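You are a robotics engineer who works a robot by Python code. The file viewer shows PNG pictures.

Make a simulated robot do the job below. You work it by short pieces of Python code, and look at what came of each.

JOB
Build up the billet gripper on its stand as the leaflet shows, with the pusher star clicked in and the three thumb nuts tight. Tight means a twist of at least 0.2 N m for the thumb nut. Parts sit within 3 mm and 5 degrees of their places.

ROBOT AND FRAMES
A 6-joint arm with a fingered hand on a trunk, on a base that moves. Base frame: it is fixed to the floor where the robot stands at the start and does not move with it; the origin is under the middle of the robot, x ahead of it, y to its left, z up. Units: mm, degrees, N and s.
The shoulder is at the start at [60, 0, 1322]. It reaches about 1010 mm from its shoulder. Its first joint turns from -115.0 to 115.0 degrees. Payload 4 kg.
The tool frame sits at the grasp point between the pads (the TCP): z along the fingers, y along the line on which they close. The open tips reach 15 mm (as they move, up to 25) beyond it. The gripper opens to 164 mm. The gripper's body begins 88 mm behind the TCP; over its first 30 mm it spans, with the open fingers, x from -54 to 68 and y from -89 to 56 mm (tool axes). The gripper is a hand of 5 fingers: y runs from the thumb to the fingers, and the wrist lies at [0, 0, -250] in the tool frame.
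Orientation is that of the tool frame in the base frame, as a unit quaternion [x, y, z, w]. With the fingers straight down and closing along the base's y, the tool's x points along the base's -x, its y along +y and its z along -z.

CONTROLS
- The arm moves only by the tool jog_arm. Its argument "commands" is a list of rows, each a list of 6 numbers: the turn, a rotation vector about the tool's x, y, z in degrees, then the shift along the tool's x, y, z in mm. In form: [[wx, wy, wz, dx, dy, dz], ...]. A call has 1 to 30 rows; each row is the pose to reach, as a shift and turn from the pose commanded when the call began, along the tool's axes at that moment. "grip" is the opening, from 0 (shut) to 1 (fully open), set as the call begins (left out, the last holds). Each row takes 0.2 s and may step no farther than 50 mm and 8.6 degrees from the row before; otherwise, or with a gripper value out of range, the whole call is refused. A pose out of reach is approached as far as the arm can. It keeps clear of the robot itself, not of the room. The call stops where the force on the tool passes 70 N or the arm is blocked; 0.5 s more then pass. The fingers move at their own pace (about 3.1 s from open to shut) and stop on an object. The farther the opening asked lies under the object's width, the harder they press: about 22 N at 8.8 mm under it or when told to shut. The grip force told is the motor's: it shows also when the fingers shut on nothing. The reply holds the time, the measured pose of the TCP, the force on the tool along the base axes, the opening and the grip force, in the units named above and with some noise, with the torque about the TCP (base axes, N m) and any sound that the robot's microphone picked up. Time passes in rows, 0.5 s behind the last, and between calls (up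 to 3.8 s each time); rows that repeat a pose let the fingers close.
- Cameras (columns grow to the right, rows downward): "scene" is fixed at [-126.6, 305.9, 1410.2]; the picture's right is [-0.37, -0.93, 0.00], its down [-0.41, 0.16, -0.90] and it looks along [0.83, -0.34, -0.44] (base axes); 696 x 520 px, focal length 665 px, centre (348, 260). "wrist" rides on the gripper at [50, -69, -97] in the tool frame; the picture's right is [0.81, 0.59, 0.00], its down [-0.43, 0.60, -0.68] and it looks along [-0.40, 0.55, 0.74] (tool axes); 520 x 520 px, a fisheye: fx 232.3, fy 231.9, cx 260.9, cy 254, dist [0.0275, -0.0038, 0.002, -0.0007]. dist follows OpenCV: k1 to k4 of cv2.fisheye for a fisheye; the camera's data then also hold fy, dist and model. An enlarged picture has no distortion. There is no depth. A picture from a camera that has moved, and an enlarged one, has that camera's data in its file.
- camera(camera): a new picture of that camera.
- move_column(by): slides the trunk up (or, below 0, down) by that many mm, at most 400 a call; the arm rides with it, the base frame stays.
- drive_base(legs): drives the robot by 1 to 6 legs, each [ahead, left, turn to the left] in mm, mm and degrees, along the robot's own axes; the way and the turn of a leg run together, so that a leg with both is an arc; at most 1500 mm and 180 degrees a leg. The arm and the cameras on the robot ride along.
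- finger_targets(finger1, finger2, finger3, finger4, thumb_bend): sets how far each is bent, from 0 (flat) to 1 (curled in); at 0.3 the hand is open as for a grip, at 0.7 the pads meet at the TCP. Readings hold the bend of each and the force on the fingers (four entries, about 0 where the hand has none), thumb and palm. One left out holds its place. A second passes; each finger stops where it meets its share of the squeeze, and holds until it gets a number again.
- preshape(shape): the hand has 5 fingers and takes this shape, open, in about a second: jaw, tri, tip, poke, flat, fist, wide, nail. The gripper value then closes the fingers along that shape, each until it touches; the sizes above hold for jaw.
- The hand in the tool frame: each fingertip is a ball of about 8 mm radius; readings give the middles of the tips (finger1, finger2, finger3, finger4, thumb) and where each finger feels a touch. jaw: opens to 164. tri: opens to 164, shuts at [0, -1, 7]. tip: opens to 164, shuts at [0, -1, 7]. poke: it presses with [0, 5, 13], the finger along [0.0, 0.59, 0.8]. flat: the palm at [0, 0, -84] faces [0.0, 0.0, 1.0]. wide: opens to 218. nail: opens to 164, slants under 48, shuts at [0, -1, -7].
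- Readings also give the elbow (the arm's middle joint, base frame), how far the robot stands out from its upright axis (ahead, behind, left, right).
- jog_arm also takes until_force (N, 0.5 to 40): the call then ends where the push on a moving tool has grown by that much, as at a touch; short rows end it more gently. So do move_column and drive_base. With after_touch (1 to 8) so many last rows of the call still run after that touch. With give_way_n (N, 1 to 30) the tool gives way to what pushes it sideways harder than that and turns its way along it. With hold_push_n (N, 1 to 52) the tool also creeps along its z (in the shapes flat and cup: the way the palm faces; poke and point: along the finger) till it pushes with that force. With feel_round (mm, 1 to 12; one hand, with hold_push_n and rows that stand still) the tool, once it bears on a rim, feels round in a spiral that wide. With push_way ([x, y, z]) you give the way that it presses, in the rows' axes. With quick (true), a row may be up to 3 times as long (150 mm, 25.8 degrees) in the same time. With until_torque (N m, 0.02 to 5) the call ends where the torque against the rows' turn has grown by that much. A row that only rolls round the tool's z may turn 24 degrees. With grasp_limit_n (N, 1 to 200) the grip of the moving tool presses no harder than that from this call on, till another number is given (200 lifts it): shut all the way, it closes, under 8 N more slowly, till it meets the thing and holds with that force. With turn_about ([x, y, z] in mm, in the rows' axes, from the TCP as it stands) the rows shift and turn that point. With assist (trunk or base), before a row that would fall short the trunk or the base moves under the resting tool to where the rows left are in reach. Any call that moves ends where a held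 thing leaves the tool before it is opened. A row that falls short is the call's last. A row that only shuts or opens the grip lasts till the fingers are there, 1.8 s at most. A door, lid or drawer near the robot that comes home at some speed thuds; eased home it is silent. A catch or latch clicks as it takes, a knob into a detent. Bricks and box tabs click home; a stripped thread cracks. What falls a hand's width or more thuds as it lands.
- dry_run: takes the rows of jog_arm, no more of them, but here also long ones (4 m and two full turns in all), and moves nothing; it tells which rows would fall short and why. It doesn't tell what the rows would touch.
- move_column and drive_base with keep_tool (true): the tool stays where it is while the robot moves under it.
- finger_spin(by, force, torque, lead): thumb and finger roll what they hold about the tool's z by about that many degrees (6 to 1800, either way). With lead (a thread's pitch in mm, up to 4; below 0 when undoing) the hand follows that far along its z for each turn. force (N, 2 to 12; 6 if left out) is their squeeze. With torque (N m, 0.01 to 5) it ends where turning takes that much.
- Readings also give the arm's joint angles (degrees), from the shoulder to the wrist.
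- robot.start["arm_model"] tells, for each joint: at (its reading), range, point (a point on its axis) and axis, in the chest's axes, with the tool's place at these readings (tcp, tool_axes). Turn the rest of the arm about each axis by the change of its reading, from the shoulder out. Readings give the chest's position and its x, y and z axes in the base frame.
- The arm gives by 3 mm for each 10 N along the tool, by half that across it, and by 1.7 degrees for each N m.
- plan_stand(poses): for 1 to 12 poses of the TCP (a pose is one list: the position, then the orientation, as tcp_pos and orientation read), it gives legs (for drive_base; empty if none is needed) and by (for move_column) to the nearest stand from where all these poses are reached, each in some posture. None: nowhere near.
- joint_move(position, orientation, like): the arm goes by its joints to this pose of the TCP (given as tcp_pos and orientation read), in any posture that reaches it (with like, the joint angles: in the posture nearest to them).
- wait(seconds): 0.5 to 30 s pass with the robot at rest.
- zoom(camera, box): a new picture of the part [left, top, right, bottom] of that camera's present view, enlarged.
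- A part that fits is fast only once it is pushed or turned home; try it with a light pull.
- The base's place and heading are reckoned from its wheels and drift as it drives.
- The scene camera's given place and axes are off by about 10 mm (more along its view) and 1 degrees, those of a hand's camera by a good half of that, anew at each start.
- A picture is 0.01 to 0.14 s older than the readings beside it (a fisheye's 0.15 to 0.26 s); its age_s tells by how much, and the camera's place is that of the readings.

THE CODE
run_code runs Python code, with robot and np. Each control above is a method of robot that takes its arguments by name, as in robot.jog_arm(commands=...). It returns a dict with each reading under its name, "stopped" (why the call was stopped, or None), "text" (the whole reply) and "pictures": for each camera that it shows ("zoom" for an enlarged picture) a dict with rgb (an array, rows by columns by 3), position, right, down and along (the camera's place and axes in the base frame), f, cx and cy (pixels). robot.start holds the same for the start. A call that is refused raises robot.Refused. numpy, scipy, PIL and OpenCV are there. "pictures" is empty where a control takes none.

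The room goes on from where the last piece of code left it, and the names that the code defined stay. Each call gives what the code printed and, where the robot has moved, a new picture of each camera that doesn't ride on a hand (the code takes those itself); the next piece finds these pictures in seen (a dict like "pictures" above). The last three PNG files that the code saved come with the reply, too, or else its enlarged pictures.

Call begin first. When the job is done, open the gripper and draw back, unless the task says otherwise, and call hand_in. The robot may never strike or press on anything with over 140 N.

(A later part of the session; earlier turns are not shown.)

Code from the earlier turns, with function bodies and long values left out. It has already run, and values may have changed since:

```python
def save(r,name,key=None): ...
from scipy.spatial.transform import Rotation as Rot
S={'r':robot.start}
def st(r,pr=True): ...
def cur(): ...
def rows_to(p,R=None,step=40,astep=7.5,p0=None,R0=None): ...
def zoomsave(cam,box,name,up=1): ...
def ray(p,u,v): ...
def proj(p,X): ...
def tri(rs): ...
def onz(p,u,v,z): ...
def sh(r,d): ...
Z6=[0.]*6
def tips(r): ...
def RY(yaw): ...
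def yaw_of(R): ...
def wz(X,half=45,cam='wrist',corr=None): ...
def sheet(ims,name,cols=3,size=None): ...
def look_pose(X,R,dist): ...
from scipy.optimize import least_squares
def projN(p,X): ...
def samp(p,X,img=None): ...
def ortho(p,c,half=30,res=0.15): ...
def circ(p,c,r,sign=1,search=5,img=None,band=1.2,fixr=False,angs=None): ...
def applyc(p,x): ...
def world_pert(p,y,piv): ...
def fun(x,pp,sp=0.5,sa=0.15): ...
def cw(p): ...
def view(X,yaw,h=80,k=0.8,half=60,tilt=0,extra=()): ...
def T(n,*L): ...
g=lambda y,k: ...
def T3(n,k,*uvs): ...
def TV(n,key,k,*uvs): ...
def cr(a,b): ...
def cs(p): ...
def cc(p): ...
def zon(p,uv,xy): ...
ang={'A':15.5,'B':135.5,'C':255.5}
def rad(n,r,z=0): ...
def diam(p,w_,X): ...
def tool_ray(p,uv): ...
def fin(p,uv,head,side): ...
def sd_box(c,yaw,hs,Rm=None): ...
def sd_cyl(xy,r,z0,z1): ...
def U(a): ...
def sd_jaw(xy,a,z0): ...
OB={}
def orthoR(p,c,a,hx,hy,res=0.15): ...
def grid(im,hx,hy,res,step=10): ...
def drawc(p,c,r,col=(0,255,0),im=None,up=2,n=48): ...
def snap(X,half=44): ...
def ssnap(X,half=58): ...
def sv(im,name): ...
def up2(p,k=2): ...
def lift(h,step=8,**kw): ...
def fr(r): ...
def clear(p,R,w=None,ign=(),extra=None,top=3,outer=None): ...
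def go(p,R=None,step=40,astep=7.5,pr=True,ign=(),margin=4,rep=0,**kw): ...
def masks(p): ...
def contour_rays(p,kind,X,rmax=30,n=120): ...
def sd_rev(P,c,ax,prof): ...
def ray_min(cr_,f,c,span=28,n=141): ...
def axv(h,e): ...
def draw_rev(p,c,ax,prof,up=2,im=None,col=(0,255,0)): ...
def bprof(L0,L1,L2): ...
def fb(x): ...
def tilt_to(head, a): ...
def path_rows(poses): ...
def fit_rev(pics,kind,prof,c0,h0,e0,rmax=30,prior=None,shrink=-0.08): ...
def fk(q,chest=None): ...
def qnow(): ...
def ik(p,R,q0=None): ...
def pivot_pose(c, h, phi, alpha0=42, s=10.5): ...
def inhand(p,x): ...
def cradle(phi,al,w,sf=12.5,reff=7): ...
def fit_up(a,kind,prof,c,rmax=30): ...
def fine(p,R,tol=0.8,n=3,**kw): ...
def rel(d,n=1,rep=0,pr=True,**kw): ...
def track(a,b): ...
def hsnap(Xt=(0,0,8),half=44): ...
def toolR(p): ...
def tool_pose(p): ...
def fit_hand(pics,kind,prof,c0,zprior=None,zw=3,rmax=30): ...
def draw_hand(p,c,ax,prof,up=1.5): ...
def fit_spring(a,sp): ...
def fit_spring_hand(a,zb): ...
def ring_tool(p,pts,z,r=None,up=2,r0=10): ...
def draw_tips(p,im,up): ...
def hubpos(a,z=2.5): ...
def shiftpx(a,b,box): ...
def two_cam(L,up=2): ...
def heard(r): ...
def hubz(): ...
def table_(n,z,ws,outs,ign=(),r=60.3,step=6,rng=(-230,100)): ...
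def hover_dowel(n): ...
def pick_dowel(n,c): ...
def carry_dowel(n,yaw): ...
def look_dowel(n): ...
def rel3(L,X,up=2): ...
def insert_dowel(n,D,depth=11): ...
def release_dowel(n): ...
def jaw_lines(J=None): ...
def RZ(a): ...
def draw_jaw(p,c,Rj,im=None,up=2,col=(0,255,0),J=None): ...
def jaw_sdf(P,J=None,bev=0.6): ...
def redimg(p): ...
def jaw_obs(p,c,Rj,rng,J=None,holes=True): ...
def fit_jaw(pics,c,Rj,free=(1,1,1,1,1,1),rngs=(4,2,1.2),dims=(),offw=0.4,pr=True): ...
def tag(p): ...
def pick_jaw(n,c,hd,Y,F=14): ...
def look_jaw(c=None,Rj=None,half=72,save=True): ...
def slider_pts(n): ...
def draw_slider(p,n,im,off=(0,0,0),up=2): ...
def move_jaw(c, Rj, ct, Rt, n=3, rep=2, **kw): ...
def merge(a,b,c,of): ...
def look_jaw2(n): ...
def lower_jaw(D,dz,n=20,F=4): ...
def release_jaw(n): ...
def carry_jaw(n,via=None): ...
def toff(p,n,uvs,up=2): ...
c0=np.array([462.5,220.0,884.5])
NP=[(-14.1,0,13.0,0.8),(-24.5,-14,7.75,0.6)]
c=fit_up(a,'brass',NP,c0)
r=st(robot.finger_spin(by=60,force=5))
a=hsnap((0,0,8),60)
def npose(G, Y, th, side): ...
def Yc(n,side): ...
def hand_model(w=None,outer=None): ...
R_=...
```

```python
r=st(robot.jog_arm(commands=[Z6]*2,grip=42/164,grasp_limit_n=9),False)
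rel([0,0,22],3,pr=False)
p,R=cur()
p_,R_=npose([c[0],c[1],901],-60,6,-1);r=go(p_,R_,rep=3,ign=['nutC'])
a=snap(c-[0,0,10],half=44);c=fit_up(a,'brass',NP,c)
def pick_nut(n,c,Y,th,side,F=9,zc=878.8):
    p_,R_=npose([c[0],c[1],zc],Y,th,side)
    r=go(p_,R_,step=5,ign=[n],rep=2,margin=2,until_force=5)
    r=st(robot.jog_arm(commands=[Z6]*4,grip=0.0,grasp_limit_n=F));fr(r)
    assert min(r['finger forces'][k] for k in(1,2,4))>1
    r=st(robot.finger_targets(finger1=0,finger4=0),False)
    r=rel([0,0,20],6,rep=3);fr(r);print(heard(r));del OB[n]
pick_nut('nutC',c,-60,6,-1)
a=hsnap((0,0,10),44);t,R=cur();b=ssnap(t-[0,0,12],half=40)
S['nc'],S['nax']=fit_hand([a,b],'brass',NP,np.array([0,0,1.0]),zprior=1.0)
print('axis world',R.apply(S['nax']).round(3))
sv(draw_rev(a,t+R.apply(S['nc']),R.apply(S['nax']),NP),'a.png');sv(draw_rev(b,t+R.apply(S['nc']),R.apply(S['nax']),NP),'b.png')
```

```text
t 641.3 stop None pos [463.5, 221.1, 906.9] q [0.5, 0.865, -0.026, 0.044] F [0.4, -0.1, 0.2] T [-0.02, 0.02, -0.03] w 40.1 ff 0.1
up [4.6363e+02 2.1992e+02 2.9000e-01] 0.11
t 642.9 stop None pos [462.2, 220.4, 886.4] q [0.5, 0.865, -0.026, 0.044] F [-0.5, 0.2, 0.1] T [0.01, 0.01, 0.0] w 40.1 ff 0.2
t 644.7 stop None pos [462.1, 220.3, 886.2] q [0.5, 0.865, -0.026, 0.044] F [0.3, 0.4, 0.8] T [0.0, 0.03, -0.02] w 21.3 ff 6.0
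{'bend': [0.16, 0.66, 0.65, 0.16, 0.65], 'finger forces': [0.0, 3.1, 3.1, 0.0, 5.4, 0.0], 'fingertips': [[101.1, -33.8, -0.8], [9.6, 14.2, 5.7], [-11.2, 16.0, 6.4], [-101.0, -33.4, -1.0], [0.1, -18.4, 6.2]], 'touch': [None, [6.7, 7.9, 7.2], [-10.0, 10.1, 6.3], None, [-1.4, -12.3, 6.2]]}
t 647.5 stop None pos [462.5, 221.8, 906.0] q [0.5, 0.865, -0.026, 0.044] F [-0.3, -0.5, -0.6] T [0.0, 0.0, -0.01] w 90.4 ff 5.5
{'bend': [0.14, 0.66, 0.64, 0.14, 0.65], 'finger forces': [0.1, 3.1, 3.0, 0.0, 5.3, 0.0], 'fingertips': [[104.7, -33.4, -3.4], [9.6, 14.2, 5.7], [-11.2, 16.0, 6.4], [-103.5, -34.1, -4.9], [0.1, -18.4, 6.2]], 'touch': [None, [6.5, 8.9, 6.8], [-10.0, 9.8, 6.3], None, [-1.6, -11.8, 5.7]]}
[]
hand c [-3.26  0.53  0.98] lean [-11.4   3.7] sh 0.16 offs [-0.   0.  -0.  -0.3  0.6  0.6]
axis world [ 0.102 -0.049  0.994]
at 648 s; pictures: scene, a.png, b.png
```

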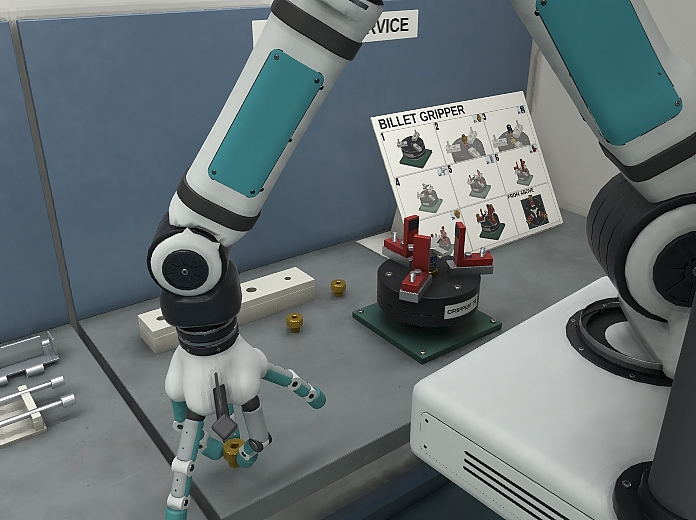

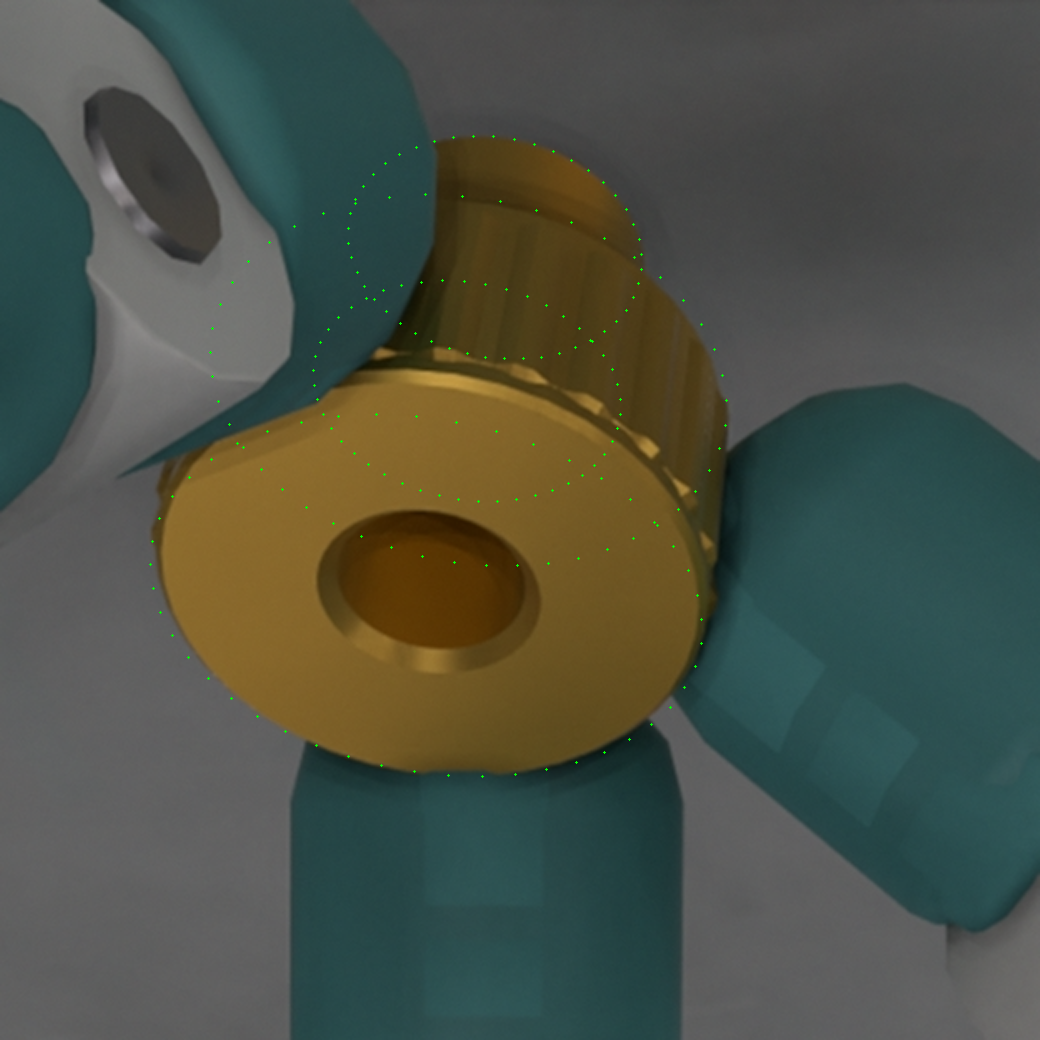

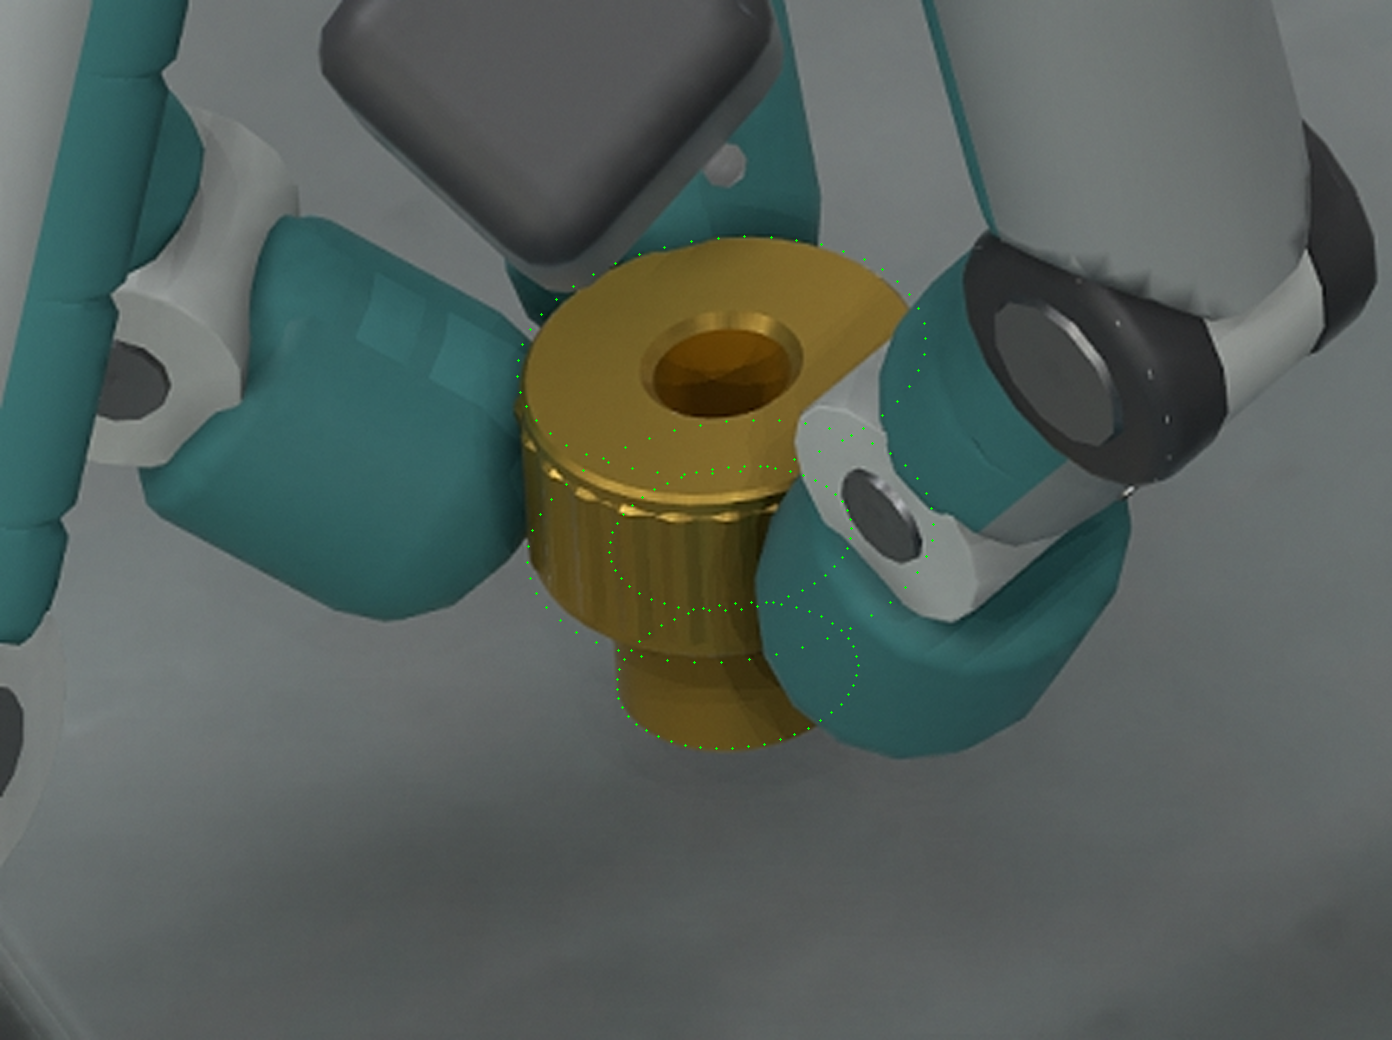

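```python
r=rel([0,0,-23],14,until_force=2);print(heard(r))
r=st(robot.jog_arm(commands=[Z6]*3,grip=42/164,grasp_limit_n=9));r=st(robot.wait(seconds=0.6),False)
rel([0,0,20],3,rep=3,pr=False)
a=snap(c-[0,0,10],half=44);c=fit_up(a,'brass',NP,c);sv(draw_rev(a,c,np.array([0,0,1.]),NP),'a.png')
OB['nutC']=sd_cyl(c,13,860,884.5)
```

```text
t 650.9 stop stopped in row 14: the force on the tool changed by as much as was asked; the commanded pose now lies on the row's line, as far along as the tool got pos [462.4, 221.1, 885.7] q [0.5, 0.865, -0.026, 0.044] F [0.1, -0.3, 0.5] T [0.03, 0.02, 0.01] w 90.4 ff 6.1
[]
t 653.0 stop None pos [462.7, 219.6, 886.2] q [0.5, 0.865, -0.026, 0.044] F [0.2, -0.3, 0.0] T [0.0, 0.0, -0.02] w 41.4 ff 0.1
up [4.6256e+02 2.2090e+02 2.5000e-01] 0.09
at 655 s; pictures: scene, a.png
```

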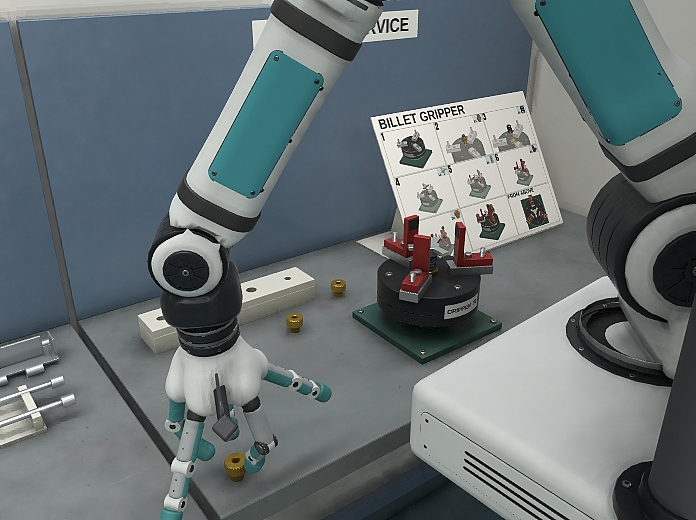

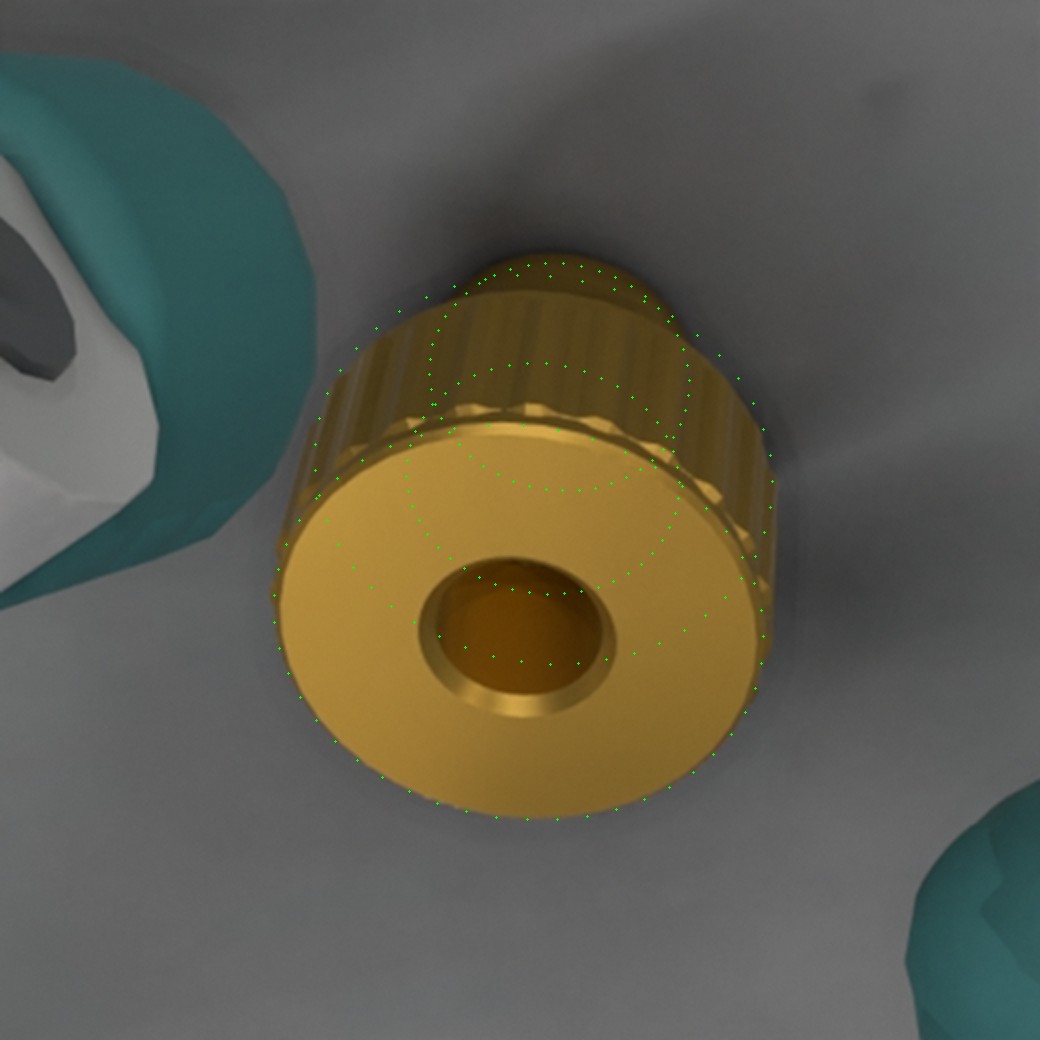

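```python
cA=np.array([748.4,64.1,884.5]);bA=ssnap(cA-[0,0,12],half=40)
CRs=[contour_rays(bA,'brass',cA-[0,0,12],n=200),contour_rays(a,'brass',c-[0,0,10],n=200)]
def fb(x):
    H,hk,rk,rn,ch=x[:5];prof=[(-hk,0,rk,ch),(-H,-hk+1,rn,0.6)];out=[]
    for i,k in enumerate(CRs):
        cc_=np.r_[x[5+2*i:7+2*i],860+H];d=ray_min(k,lambda P:sd_rev(P,cc_,np.array([0,0,1.]),prof),cc_-[0,0,10])-x[9+i]
        out.append(np.where(k['occ'],np.maximum(d,0),d))
    return np.concatenate(out+[x[9:]*4])
f=least_squares(fb,np.r_[24.5,14,13,7.75,0.8,cA[:2],c[:2],0,0],loss='soft_l1',f_scale=0.1);print(f.x.round(2),np.median(np.abs(f.fun)))
H,hk,rk,rn,ch=f.x[:5];NP=[(-hk,0,rk,ch),(-H,-hk+1,rn,0.6)];NH=H
sv(draw_rev(bA,np.r_[f.x[5:7],860+H],np.array([0,0,1.]),NP),'c.png');c=np.r_[f.x[7:9],860+H]
pick_nut('nutC',c,-60,3,-1,F=10,zc=876.3)
def look_nut(save=True):
    a=hsnap((0,0,10),44);t,R=cur();b=ssnap(t-[0,0,12],half=40)
    S['nc'],S['nax']=fit_hand([a,b],'brass',NP,np.array([0,0,-1.5]),zprior=-1.5,zw=1)
    print('axis world',R.apply(S['nax']).round(3))
    if save: sv(draw_rev(a,t+R.apply(S['nc']),R.apply(S['nax']),NP),'a.png');sv(draw_rev(b,t+R.apply(S['nc']),R.apply(S['nax']),NP),'b.png')
    return a,b
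a,b=look_nut()
```

```text
[ 2.6130e+01  1.4350e+01  1.3250e+01  8.0600e+00  2.2300e+00  7.4487e+02
  6.5170e+01  4.6198e+02  2.2105e+02 -1.9000e-01  1.0000e-02] 0.04357291348184755
t 656.5 stop None pos [462.3, 221.8, 884.5] q [0.5, 0.865, -0.015, 0.024] F [0.3, -0.2, 0.2] T [0.01, -0.02, 0.0] w 41.4 ff 0.1
t 658.6 stop None pos [462.4, 221.7, 884.7] q [0.501, 0.865, -0.015, 0.025] F [0.7, -0.3, 1.2] T [0.0, 0.0, 0.0] w 17.1 ff 7.7
{'bend': [0.18, 0.66, 0.64, 0.18, 0.66], 'finger forces': [0.0, 3.1, 6.0, 0.0, 8.2, 0.0], 'fingertips': [[99.1, -33.5, 0.6], [8.8, 12.6, 5.4], [-11.0, 16.5, 6.8], [-99.0, -31.6, 0.7], [-0.5, -17.4, 7.3]], 'touch': [None, [6.2, 7.6, 7.2], [-8.3, 9.9, 7.0], None, [-1.6, -12.3, 6.8]]}
t 661.5 stop None pos [462.7, 220.8, 903.9] q [0.502, 0.864, -0.014, 0.024] F [-0.5, 0.7, -0.5] T [0.02, 0.03, 0.0] w 93.3 ff 8.1
{'bend': [0.12, 0.66, 0.64, 0.14, 0.66], 'finger forces': [0.0, 3.9, 4.7, 0.0, 7.6, 0.0], 'fingertips': [[106.2, -34.5, -5.6], [8.8, 12.6, 5.4], [-10.0, 16.3, 8.2], [-103.2, -33.6, -2.9], [-0.5, -17.4, 7.3]], 'touch': [None, [5.5, 7.7, 7.0], [-8.7, 11.0, 7.7], None, [-1.5, -11.3, 7.2]]}
[]
hand c [-3.52 -0.45 -1.62] lean [-7.2  0.1] sh 0.1 offs [-0.   0.  -0.   0.5  0.   0.3]
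axis world [ 0.036 -0.059  0.998]
at 662 s; pictures: scene, c.png, a.png, b.png
```

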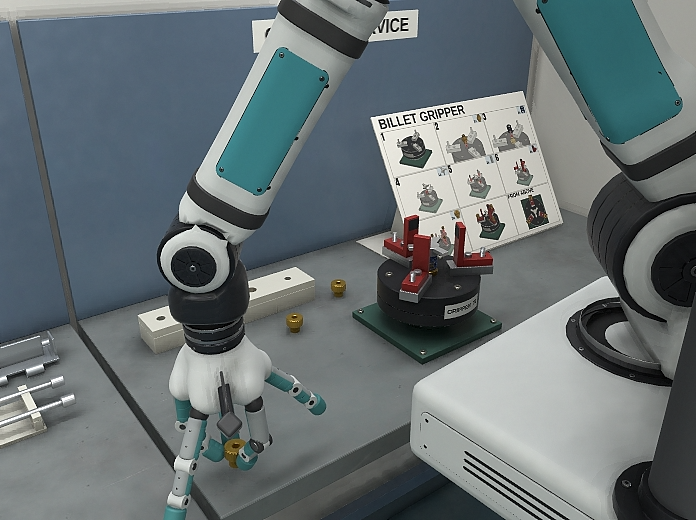

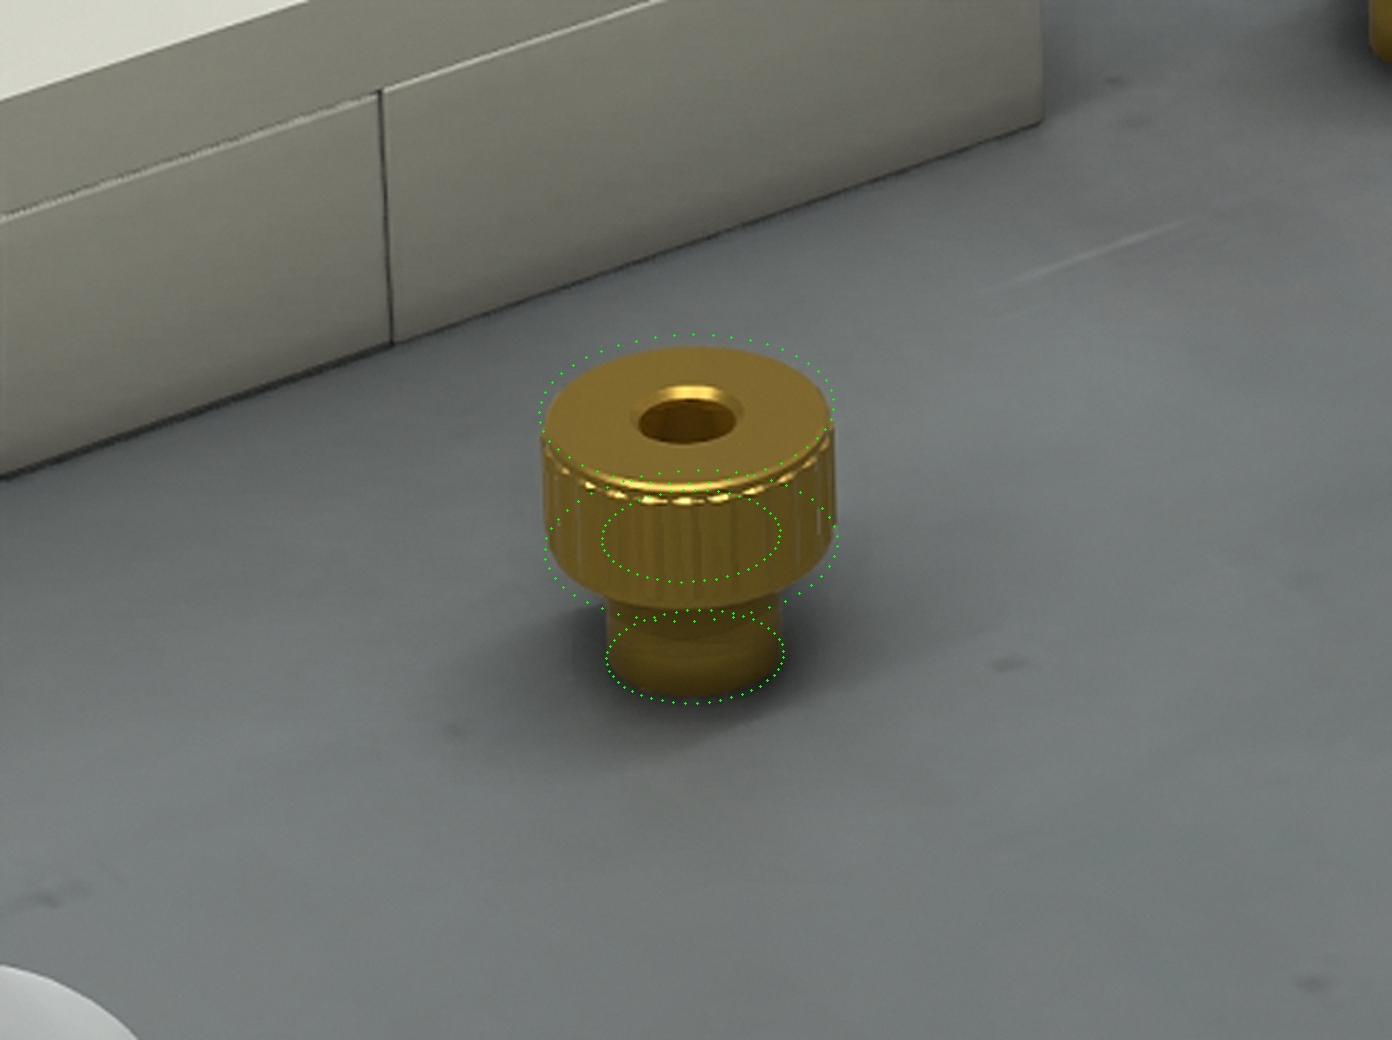

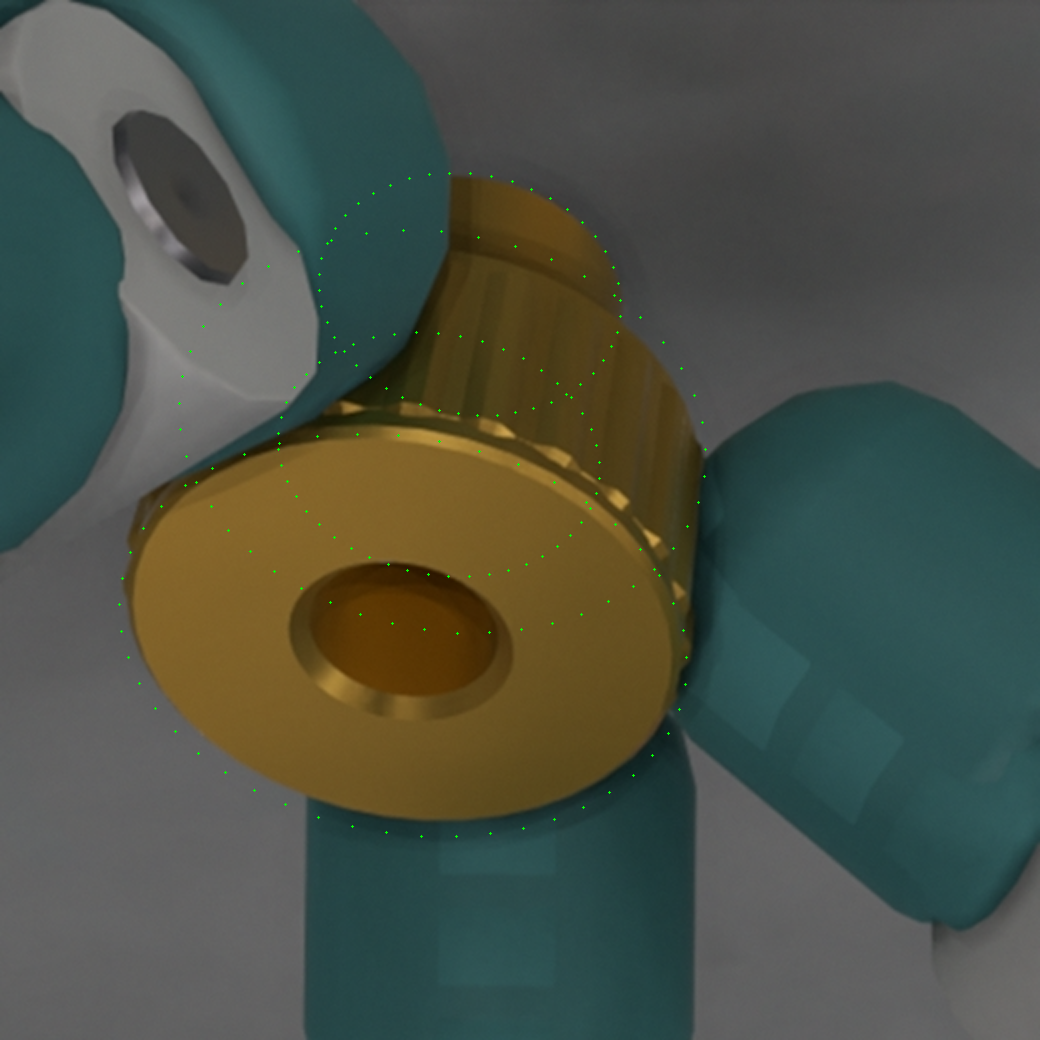

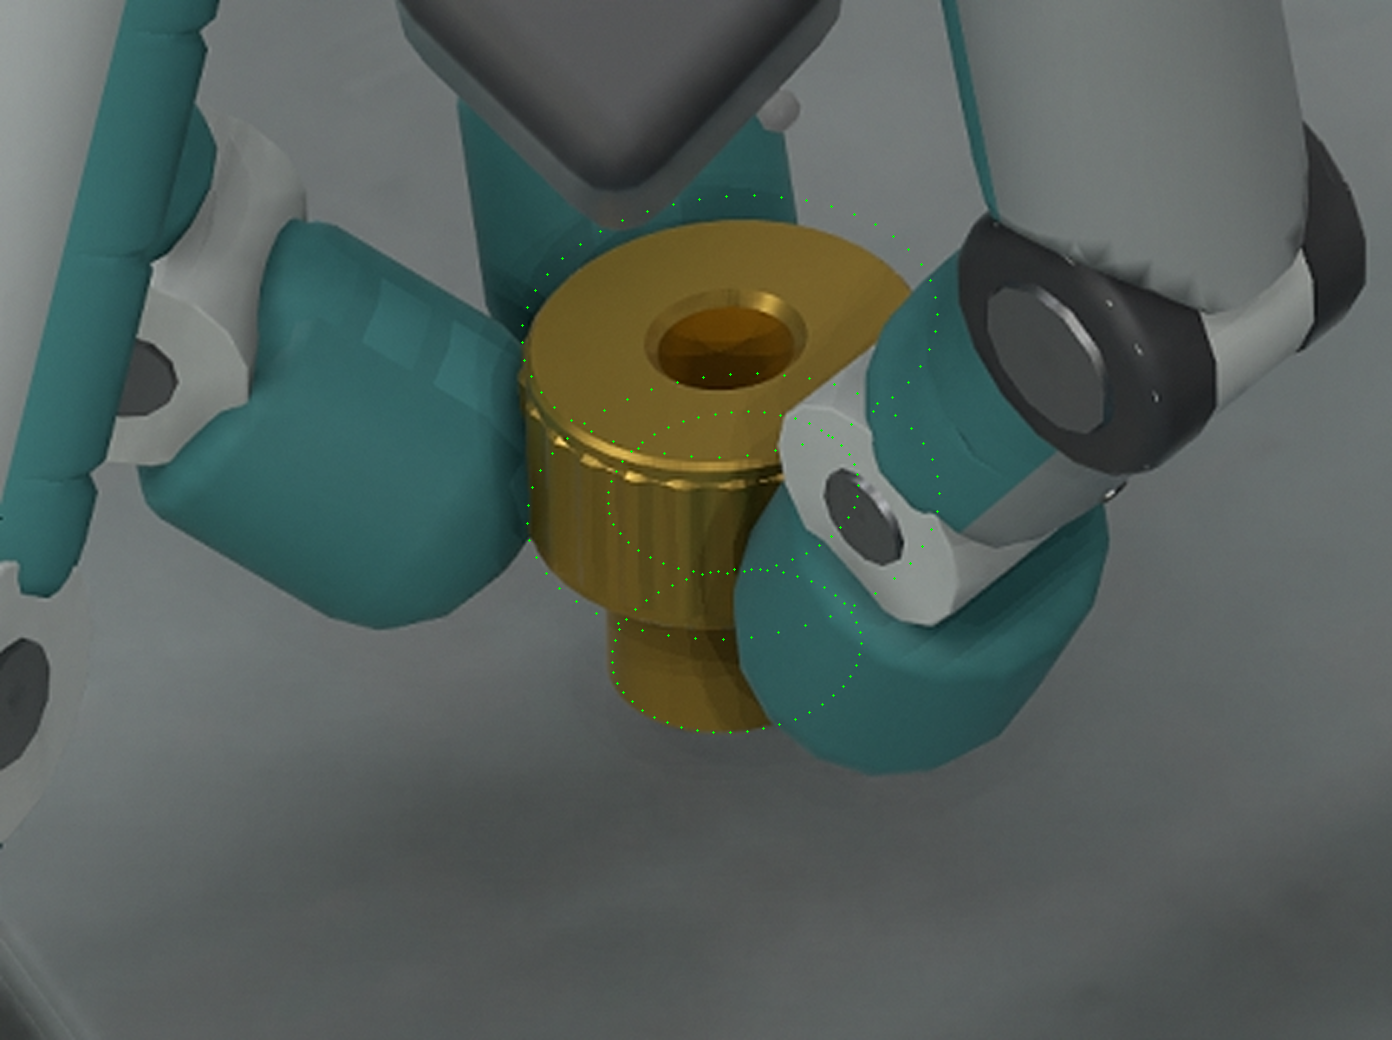

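```python
NP=[(-13.0,0,13.25,1.2),(-25,-12,7.9,0.5)];NH=25.0
def fit_nut(pics,bores,c0,ax0=(0,0),up=2,frame='tool',zprior=None,offw=0.5):
    CRs=[]
    for p,uv in zip(pics,bores):
        t,R=tool_pose(p) if frame=='tool' else (np.zeros(3),Rot.identity())
        sg=-1 if frame=='tool' else 1
        k=contour_rays(p,'brass',t+R.apply(np.array(c0)-[0,0,sg*10]),22,n=160);k['o']=R.inv().apply(k['o']-t);k['D']=R.inv().apply(k['D']);k['scene']=p['rgb'].shape[1]==696
        k['b']=None if uv is None else R.inv().apply(ray(cc(p),uv[0]/up,uv[1]/up)[1]);CRs.append(k)
    def fb(x):
        c=x[:3];ax=np.array([x[3]/57.3,x[4]/57.3,sg]);ax/=np.linalg.norm(ax);out=[]
        for i,k in enumerate(CRs):
            o_=x[5+4*i:8+4*i];sh=x[8+4*i];d=ray_min(k,lambda P:sd_rev(P,c+o_,ax,NP),c-ax*10)-sh
            out+=[np.where(k['occ'],np.maximum(d,0),d),o_*(offw if k['scene'] else 10),[sh*4]]
            if k['b'] is not None: out.append(np.cross(k['b'],c+o_-k['o'])*4)
        if zprior is not None: out.append([(c[2]-zprior)])
        return np.concatenate(out)
    f=least_squares(fb,np.r_[c0,ax0,np.zeros(4*len(pics))],loss='soft_l1',f_scale=0.15);x=f.x
    ax=np.array([x[3]/57.3,x[4]/57.3,sg]);ax/=np.linalg.norm(ax)
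    print('nut c',x[:3].round(2),'lean',x[3:5].round(1),'offs,sh',x[5:].round(2),'med',np.median(np.abs(f.fun)).round(2));return x[:3],ax,x[5:].reshape(-1,4)[:,:3]
fit_nut([bA],[(687,414)],np.r_[cA[:2],885],frame='world',zprior=885,offw=10)
fit_nut([a],[(401.5,641.5)],np.array([-3,0,0.]),zprior=0)
fit_nut([a,b],[None,None],np.array([-3,0,0.]))
nc,nax,of=fit_nut([a,b],[(401.5,641.5),(726,339.5)],np.array([-3,0,0.]))
t,R=cur();print(R.apply(nax).round(3))
sheet([draw_rev(a,t+R.apply(nc),R.apply(nax),NP,up=1.5),draw_rev(b,t+R.apply(nc+of[1]),R.apply(nax),NP,up=1.5)[:,200:900]],'a.png',2)
```

```text
nut c [745.59  64.96 885.03] lean [ 0.4 -0.1] offs,sh [-0.    0.    0.   -0.04] med 0.1
nut c [-4.1   0.31 -0.13] lean [-8.7  1.4] offs,sh [ 0.   -0.   -0.    0.29] med 0.02
nut c [-2.63 -1.24 -3.  ] lean [-8.7  2. ] offs,sh [-0.    0.    0.   -0.08  0.52 -0.14  0.76 -0.07] med 0.01
nut c [-2.73 -1.36 -2.52] lean [-8.1  0.4] offs,sh [-0.    0.    0.   -0.03  0.83 -0.61  0.1  -0.09] med 0.02
[ 0.049 -0.07   0.996]
at 662 s; pictures: a.png
```

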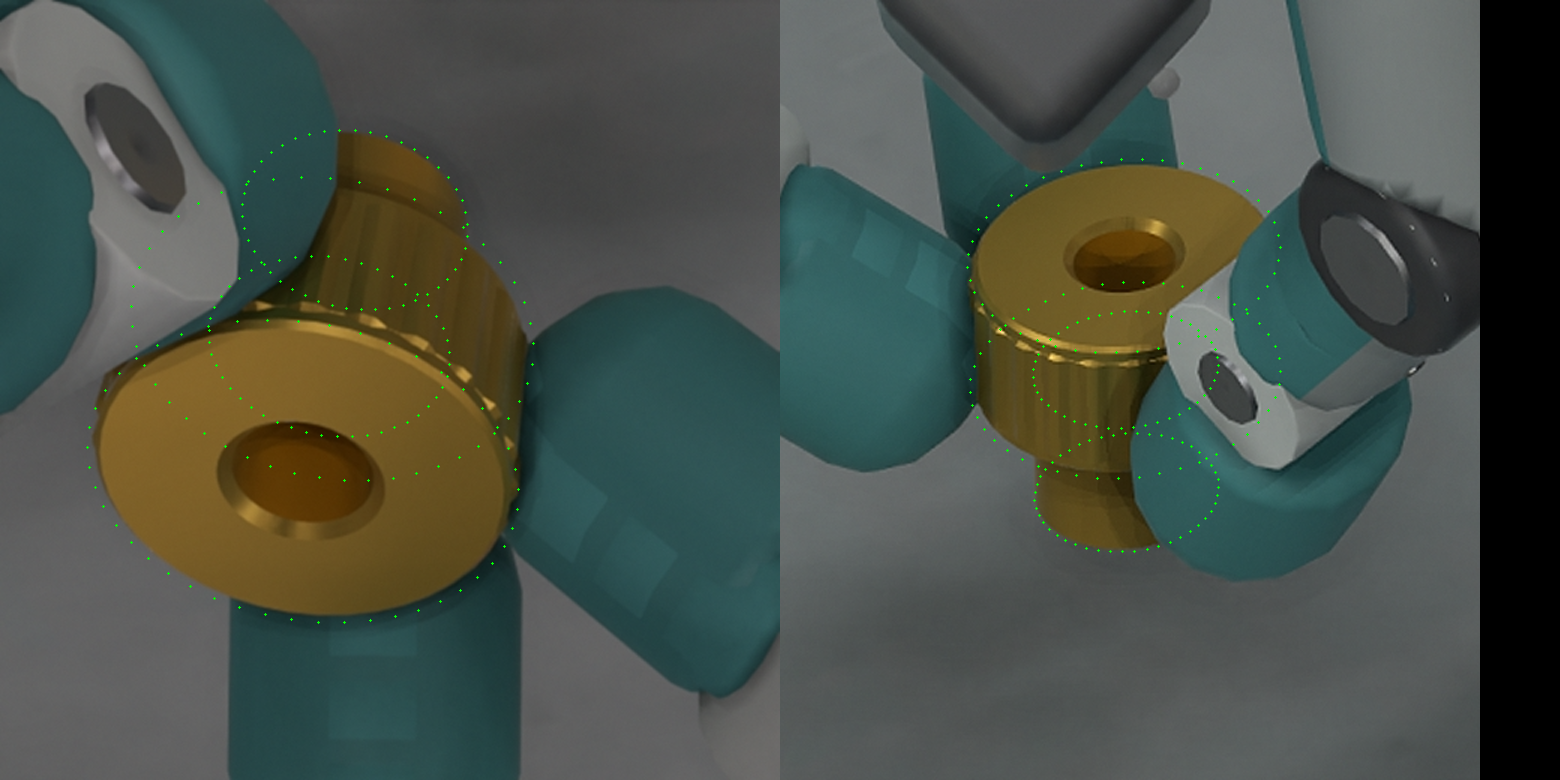

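```python
S['nc']=np.array([-3.9,0.2,-0.4]);v=np.array([-8.4/57.3,0.9/57.3,-1]);S['nax']=v/np.linalg.norm(v)
def nut_pose(bottom,Y):
    # tool pose that puts the held nut upright with its lower face at 'bottom'
    R0=RY(Y);w=R0.apply(S['nax']);ax=np.cross(w,[0,0,1.]);R=Rot.from_rotvec(ax/np.linalg.norm(ax)*np.arccos(w[2]))*R0
    return np.array(bottom,float)-R.apply(S['nc']-NH*S['nax']),R
NX=np.array([[0,0,16,8.]])
S['extra']=NX
p,R=cur();go([p[0],p[1],1075],R,step=14,pr=False)
r=st(robot.finger_targets(finger4=0.3),False)
p_,R_=nut_pose(rad('B',83.3,1045),Yc('B',-1)+28)
r=go(p_,R_,step=14,astep=6,pr=False)
for i in range(4):
    r=st(robot.wait(seconds=1),False)
    if r['bend'][3]>0.27: break
fr(r)
p_,R_=nut_pose(rad('B',83.3,997),Yc('B',-1)+28)
print(clear(p_,R_),clear(p_-[0,0,8],R_))
r=go(p_,R_,step=6,rep=3,ign=['studB'],margin=3,until_force=3)
def look_on(n,half=44):
    s=rad(n,83.3,990.7);a=hsnap((0,0,16),half);b=ssnap(s+[0,0,12],half=40)
    sv(drawc(a,s,2.9),'a.png');sv(drawc(b,s,2.9),'b.png');return a,b
a,b=look_on('B')
```

```text
{'bend': [0.08, 0.66, 0.64, 0.26, 0.66], 'finger forces': [0.0, 3.8, 4.5, 0.0, 7.4, 0.1], 'fingertips': [[109.4, -35.9, -8.8], [8.8, 12.6, 5.4], [-10.9, 17.2, 7.8], [-90.2, -29.8, 4.9], [-0.5, -17.4, 7.3]], 'touch': [None, [5.5, 7.4, 7.1], [-8.7, 11.4, 7.9], None, [-1.8, -11.1, 7.5]]}
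[(2.2, 'JA'), (9.7, 'JB'), (17.7, 'studB')] [(2.2, 'JA'), (9.7, 'JB'), (11.2, 'studB')]
Traceback (most recent call last):
  File "code129", line 18, in <module>
    r=go(p_,R_,step=6,rep=3,ign=['studB'],margin=3,until_force=3)
  File "code35", line 31, in go
    if c[0][0]<min(margin,c0-0.5): raise RuntimeError(f'clearance {c} at t={t:.2f}')
                                   ^^^^^^^^^^^^^^^^^^^^^^^^^^^^^^^^^^^^^^^^^^^^^^^^^
RuntimeError: clearance [(2.9, 'JA'), (9.6, 'JB'), (23.5, 'dowB')] at t=0.88
at 675 s; pictures: scene
```

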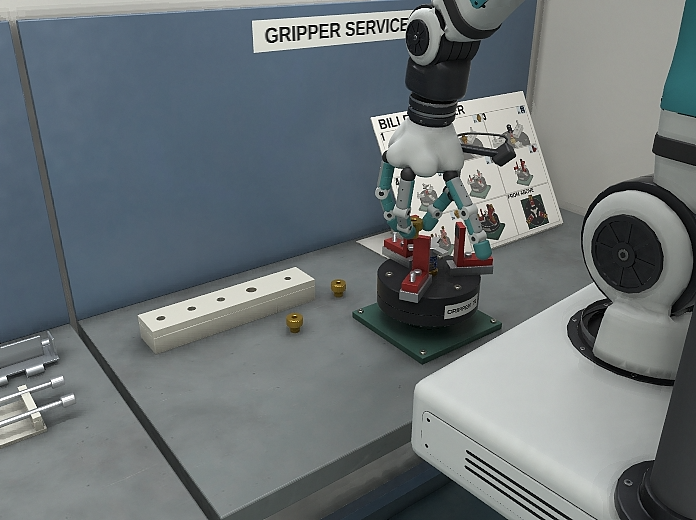

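```python
r=st(robot.finger_targets(finger4=0.335),False);r=st(robot.wait(seconds=2),False);fr(r)
print(clear(p_,R_),clear(p_-[0,0,8],R_))
r=go(p_,R_,step=6,rep=3,ign=['studB'],margin=3,until_force=3)
def look_on(n,half=44):
    s=rad(n,83.3,990.7);a=hsnap((0,0,16),half);b=ssnap(s+[0,0,12],half=40)
    sv(drawc(a,s,2.9),'a.png');sv(drawc(b,s,2.9),'b.png');return a,b
a,b=look_on('B');fr(r)
```

```text
{'bend': [0.01, 0.66, 0.64, 0.25, 0.66], 'finger forces': [0.0, 3.8, 4.7, 0.1, 7.4, 0.0], 'fingertips': [[111.1, -36.7, -10.6], [8.8, 12.6, 5.4], [-10.9, 17.2, 7.8], [-92.1, -30.9, 3.8], [-0.5, -17.4, 7.3]], 'touch': [None, [6.4, 7.4, 6.8], [-8.3, 10.7, 7.8], None, [-1.4, -10.7, 7.2]]}
[(0.5, 'JA'), (9.7, 'JB'), (17.7, 'studB')] [(0.5, 'JA'), (9.7, 'JB'), (11.2, 'studB')]
Traceback (most recent call last):
  File "code130", line 3, in <module>
    r=go(p_,R_,step=6,rep=3,ign=['studB'],margin=3,until_force=3)
  File "code35", line 31, in go
    if c[0][0]<min(margin,c0-0.5): raise RuntimeError(f'clearance {c} at t={t:.2f}')
                                   ^^^^^^^^^^^^^^^^^^^^^^^^^^^^^^^^^^^^^^^^^^^^^^^^^
RuntimeError: clearance [(2.8, 'JA'), (9.8, 'JB'), (25.0, 'dowB')] at t=0.84
at 678 s; pictures: scene
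```

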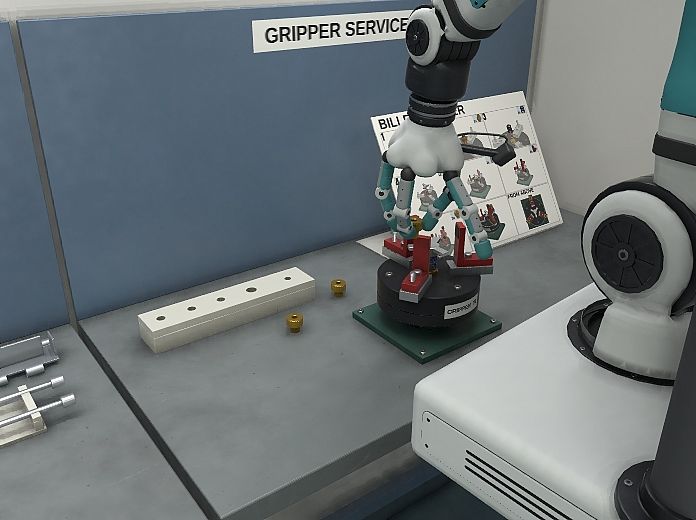

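```python
for i in range(3):
    r=st(robot.wait(seconds=1.5),False);print(r['clock'],r['bend'],r['fingertips'][3])
if r['bend'][3]<0.31:
    r=st(robot.finger_targets(finger4=0.35),False);print(r['text'].split('clock')[0],r['bend'],r['fingertips'][3])
    for i in range(3):
        r=st(robot.wait(seconds=1.0),False);print(r['clock'],r['bend'],r['fingertips'][3])
fr(r)
```

```text
679.6 [0.01, 0.66, 0.64, 0.25, 0.66] [-92.1, -30.9, 3.8]
681.1 [0.01, 0.66, 0.64, 0.25, 0.66] [-92.1, -30.9, 3.8]
682.6 [0.01, 0.66, 0.64, 0.25, 0.66] [-92.1, -30.9, 3.8]
 [0.01, 0.66, 0.64, 0.25, 0.66] [-90.7, -29.5, 4.7]
684.5 [0.01, 0.66, 0.64, 0.25, 0.66] [-90.7, -29.5, 4.7]
685.5 [0.01, 0.66, 0.64, 0.25, 0.66] [-90.7, -29.5, 4.7]
686.5 [0.01, 0.66, 0.64, 0.25, 0.66] [-90.7, -29.5, 4.7]
{'bend': [0.01, 0.66, 0.64, 0.25, 0.66], 'finger forces': [0.0, 3.9, 4.6, 0.0, 7.5, 0.0], 'fingertips': [[112.2, -35.5, -9.8], [8.8, 12.6, 5.4], [-10.9, 17.2, 7.8], [-90.7, -29.5, 4.7], [-0.5, -17.4, 7.3]], 'touch': [None, [6.1, 8.7, 7.1], [-8.4, 11.4, 7.9], None, [-1.0, -11.1, 6.7]]}
at 687 s; pictures: scene
```

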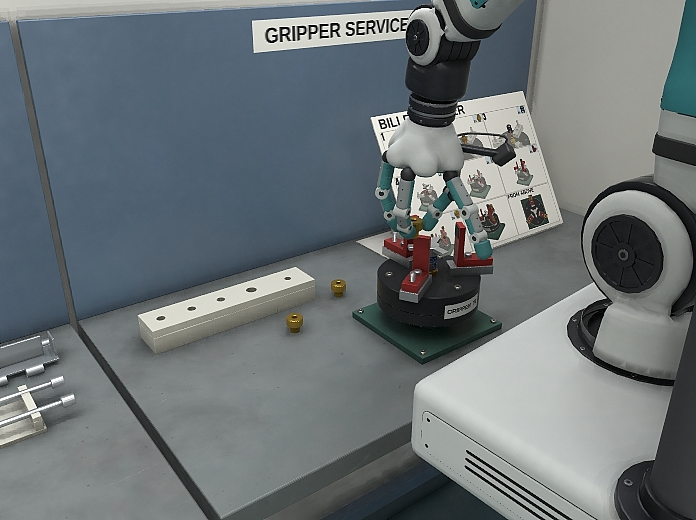

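```python
r=st(robot.finger_targets(finger4=0.45),False);print(r['text'])
for i in range(2):
    r=st(robot.wait(seconds=1.0),False);print(r['clock'],r['bend'],r['fingertips'][3])
fr(r)
```

```text
clock: 687.4
tcp_pos: [631.6, -80.5, 1068.2]
orientation: [-0.016, 0.997, 0.01, 0.073]
force: [0.4, 0.1, -0.7]
mean force: [0.06, 0.18, -0.53]
ft_torque: [-0.03, -0.01, 0.02]
grip_width: 99.4
finger_force: 7.9
shape: fingers
bend: [0.01, 0.66, 0.64, 0.33, 0.66]
finger forces: [0.1, 3.7, 4.6, 0.0, 7.4, 0.0]
fingertips: [[112.2, -35.5, -9.8], [8.8, 12.6, 5.4], [-10.9, 17.2, 7.8], [-79.4, -25.6, 7.8], [-0.5, -17.4, 7.3]]
touch: [-, [5.7, 8.1, 6.6], [-9.0, 11.4, 7.6], -, [-0.2, -11.2, 6.9]]
joint angles: [9.3, -9.2, 0.0, 136.8, -0.5, 43.9, -80.6]
elbow: [254.7, -152.4, 1533.3]
trunk travel left (down, up): [-705.0, 285.0]
robot x, y, heading: [217.3, -169.5, 20.1]
stands out: [499.0, 352.0, 308.0, 320.0]
chest position: [218.5, -168.1, 1176.8]
chest axes: [[0.9386, 0.3449, -0.0005], [-0.3449, 0.9386, -0.0007], [0.0002, 0.0008, 1.0]]
688.4 [0.01, 0.66, 0.64, 0.33, 0.66] [-78.1, -26.1, 8.8]
689.4 [0.01, 0.66, 0.64, 0.33, 0.66] [-78.1, -26.1, 8.8]
{'bend': [0.01, 0.66, 0.64, 0.33, 0.66], 'finger forces': [0.1, 3.8, 4.6, 0.0, 7.4, 0.0], 'fingertips': [[112.2, -35.5, -9.8], [8.8, 12.6, 5.4], [-10.9, 17.2, 7.8], [-78.1, -26.1, 8.8], [-0.5, -17.4, 7.3]], 'touch': [None, [6.3, 7.9, 7.2], [-9.9, 11.1, 7.2], None, [-0.7, -10.3, 7.0]]}
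at 689 s; pictures: scene
```

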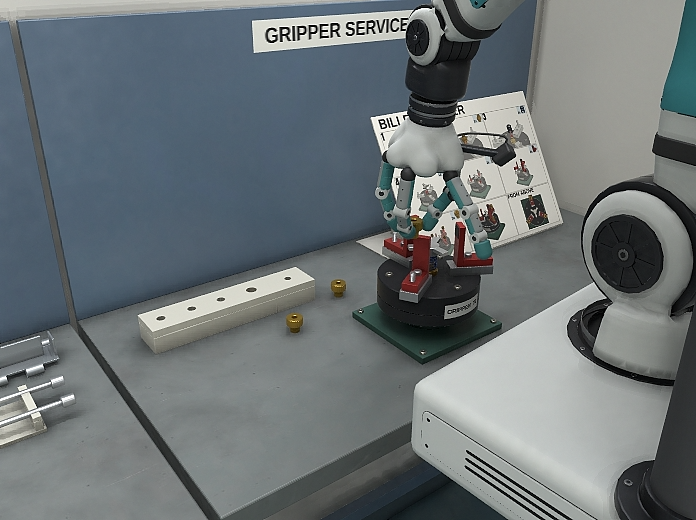

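```python
print(clear(p_,R_),clear(p_-[0,0,8],R_))
r=go(p_,R_,step=6,rep=3,ign=['studB'],margin=3,until_force=3)
def look_on(n,half=44):
    s=rad(n,83.3,990.7);a=hsnap((0,0,16),half);b=ssnap(s+[0,0,12],half=40)
    sv(drawc(a,s,2.9),'a.png');sv(drawc(b,s,2.9),'b.png');return a,b
a,b=look_on('B');fr(r)
```

```text
[(9.7, 'JB'), (13.2, 'JA'), (14.4, 'arm0')] [(6.5, 'arm0'), (9.7, 'JB'), (11.2, 'studB')]
t 692.1 stop None pos [629.4, -79.8, 1022.7] q [-0.012, 0.997, 0.009, 0.073] F [-1.0, 0.4, -0.6] T [0.01, 0.0, -0.01] w 99.4 ff 8.0
{'bend': [0.01, 0.66, 0.64, 0.33, 0.66], 'finger forces': [0.0, 3.8, 4.6, 0.1, 7.4, 0.0], 'fingertips': [[112.2, -35.5, -9.8], [8.8, 12.6, 5.4], [-10.9, 17.2, 7.8], [-78.1, -26.1, 8.8], [-0.5, -17.4, 7.3]], 'touch': [None, [6.0, 8.3, 7.0], [-9.2, 10.9, 7.9], None, [-0.8, -10.6, 7.0]]}
at 692 s; pictures: scene, a.png, b.png
```

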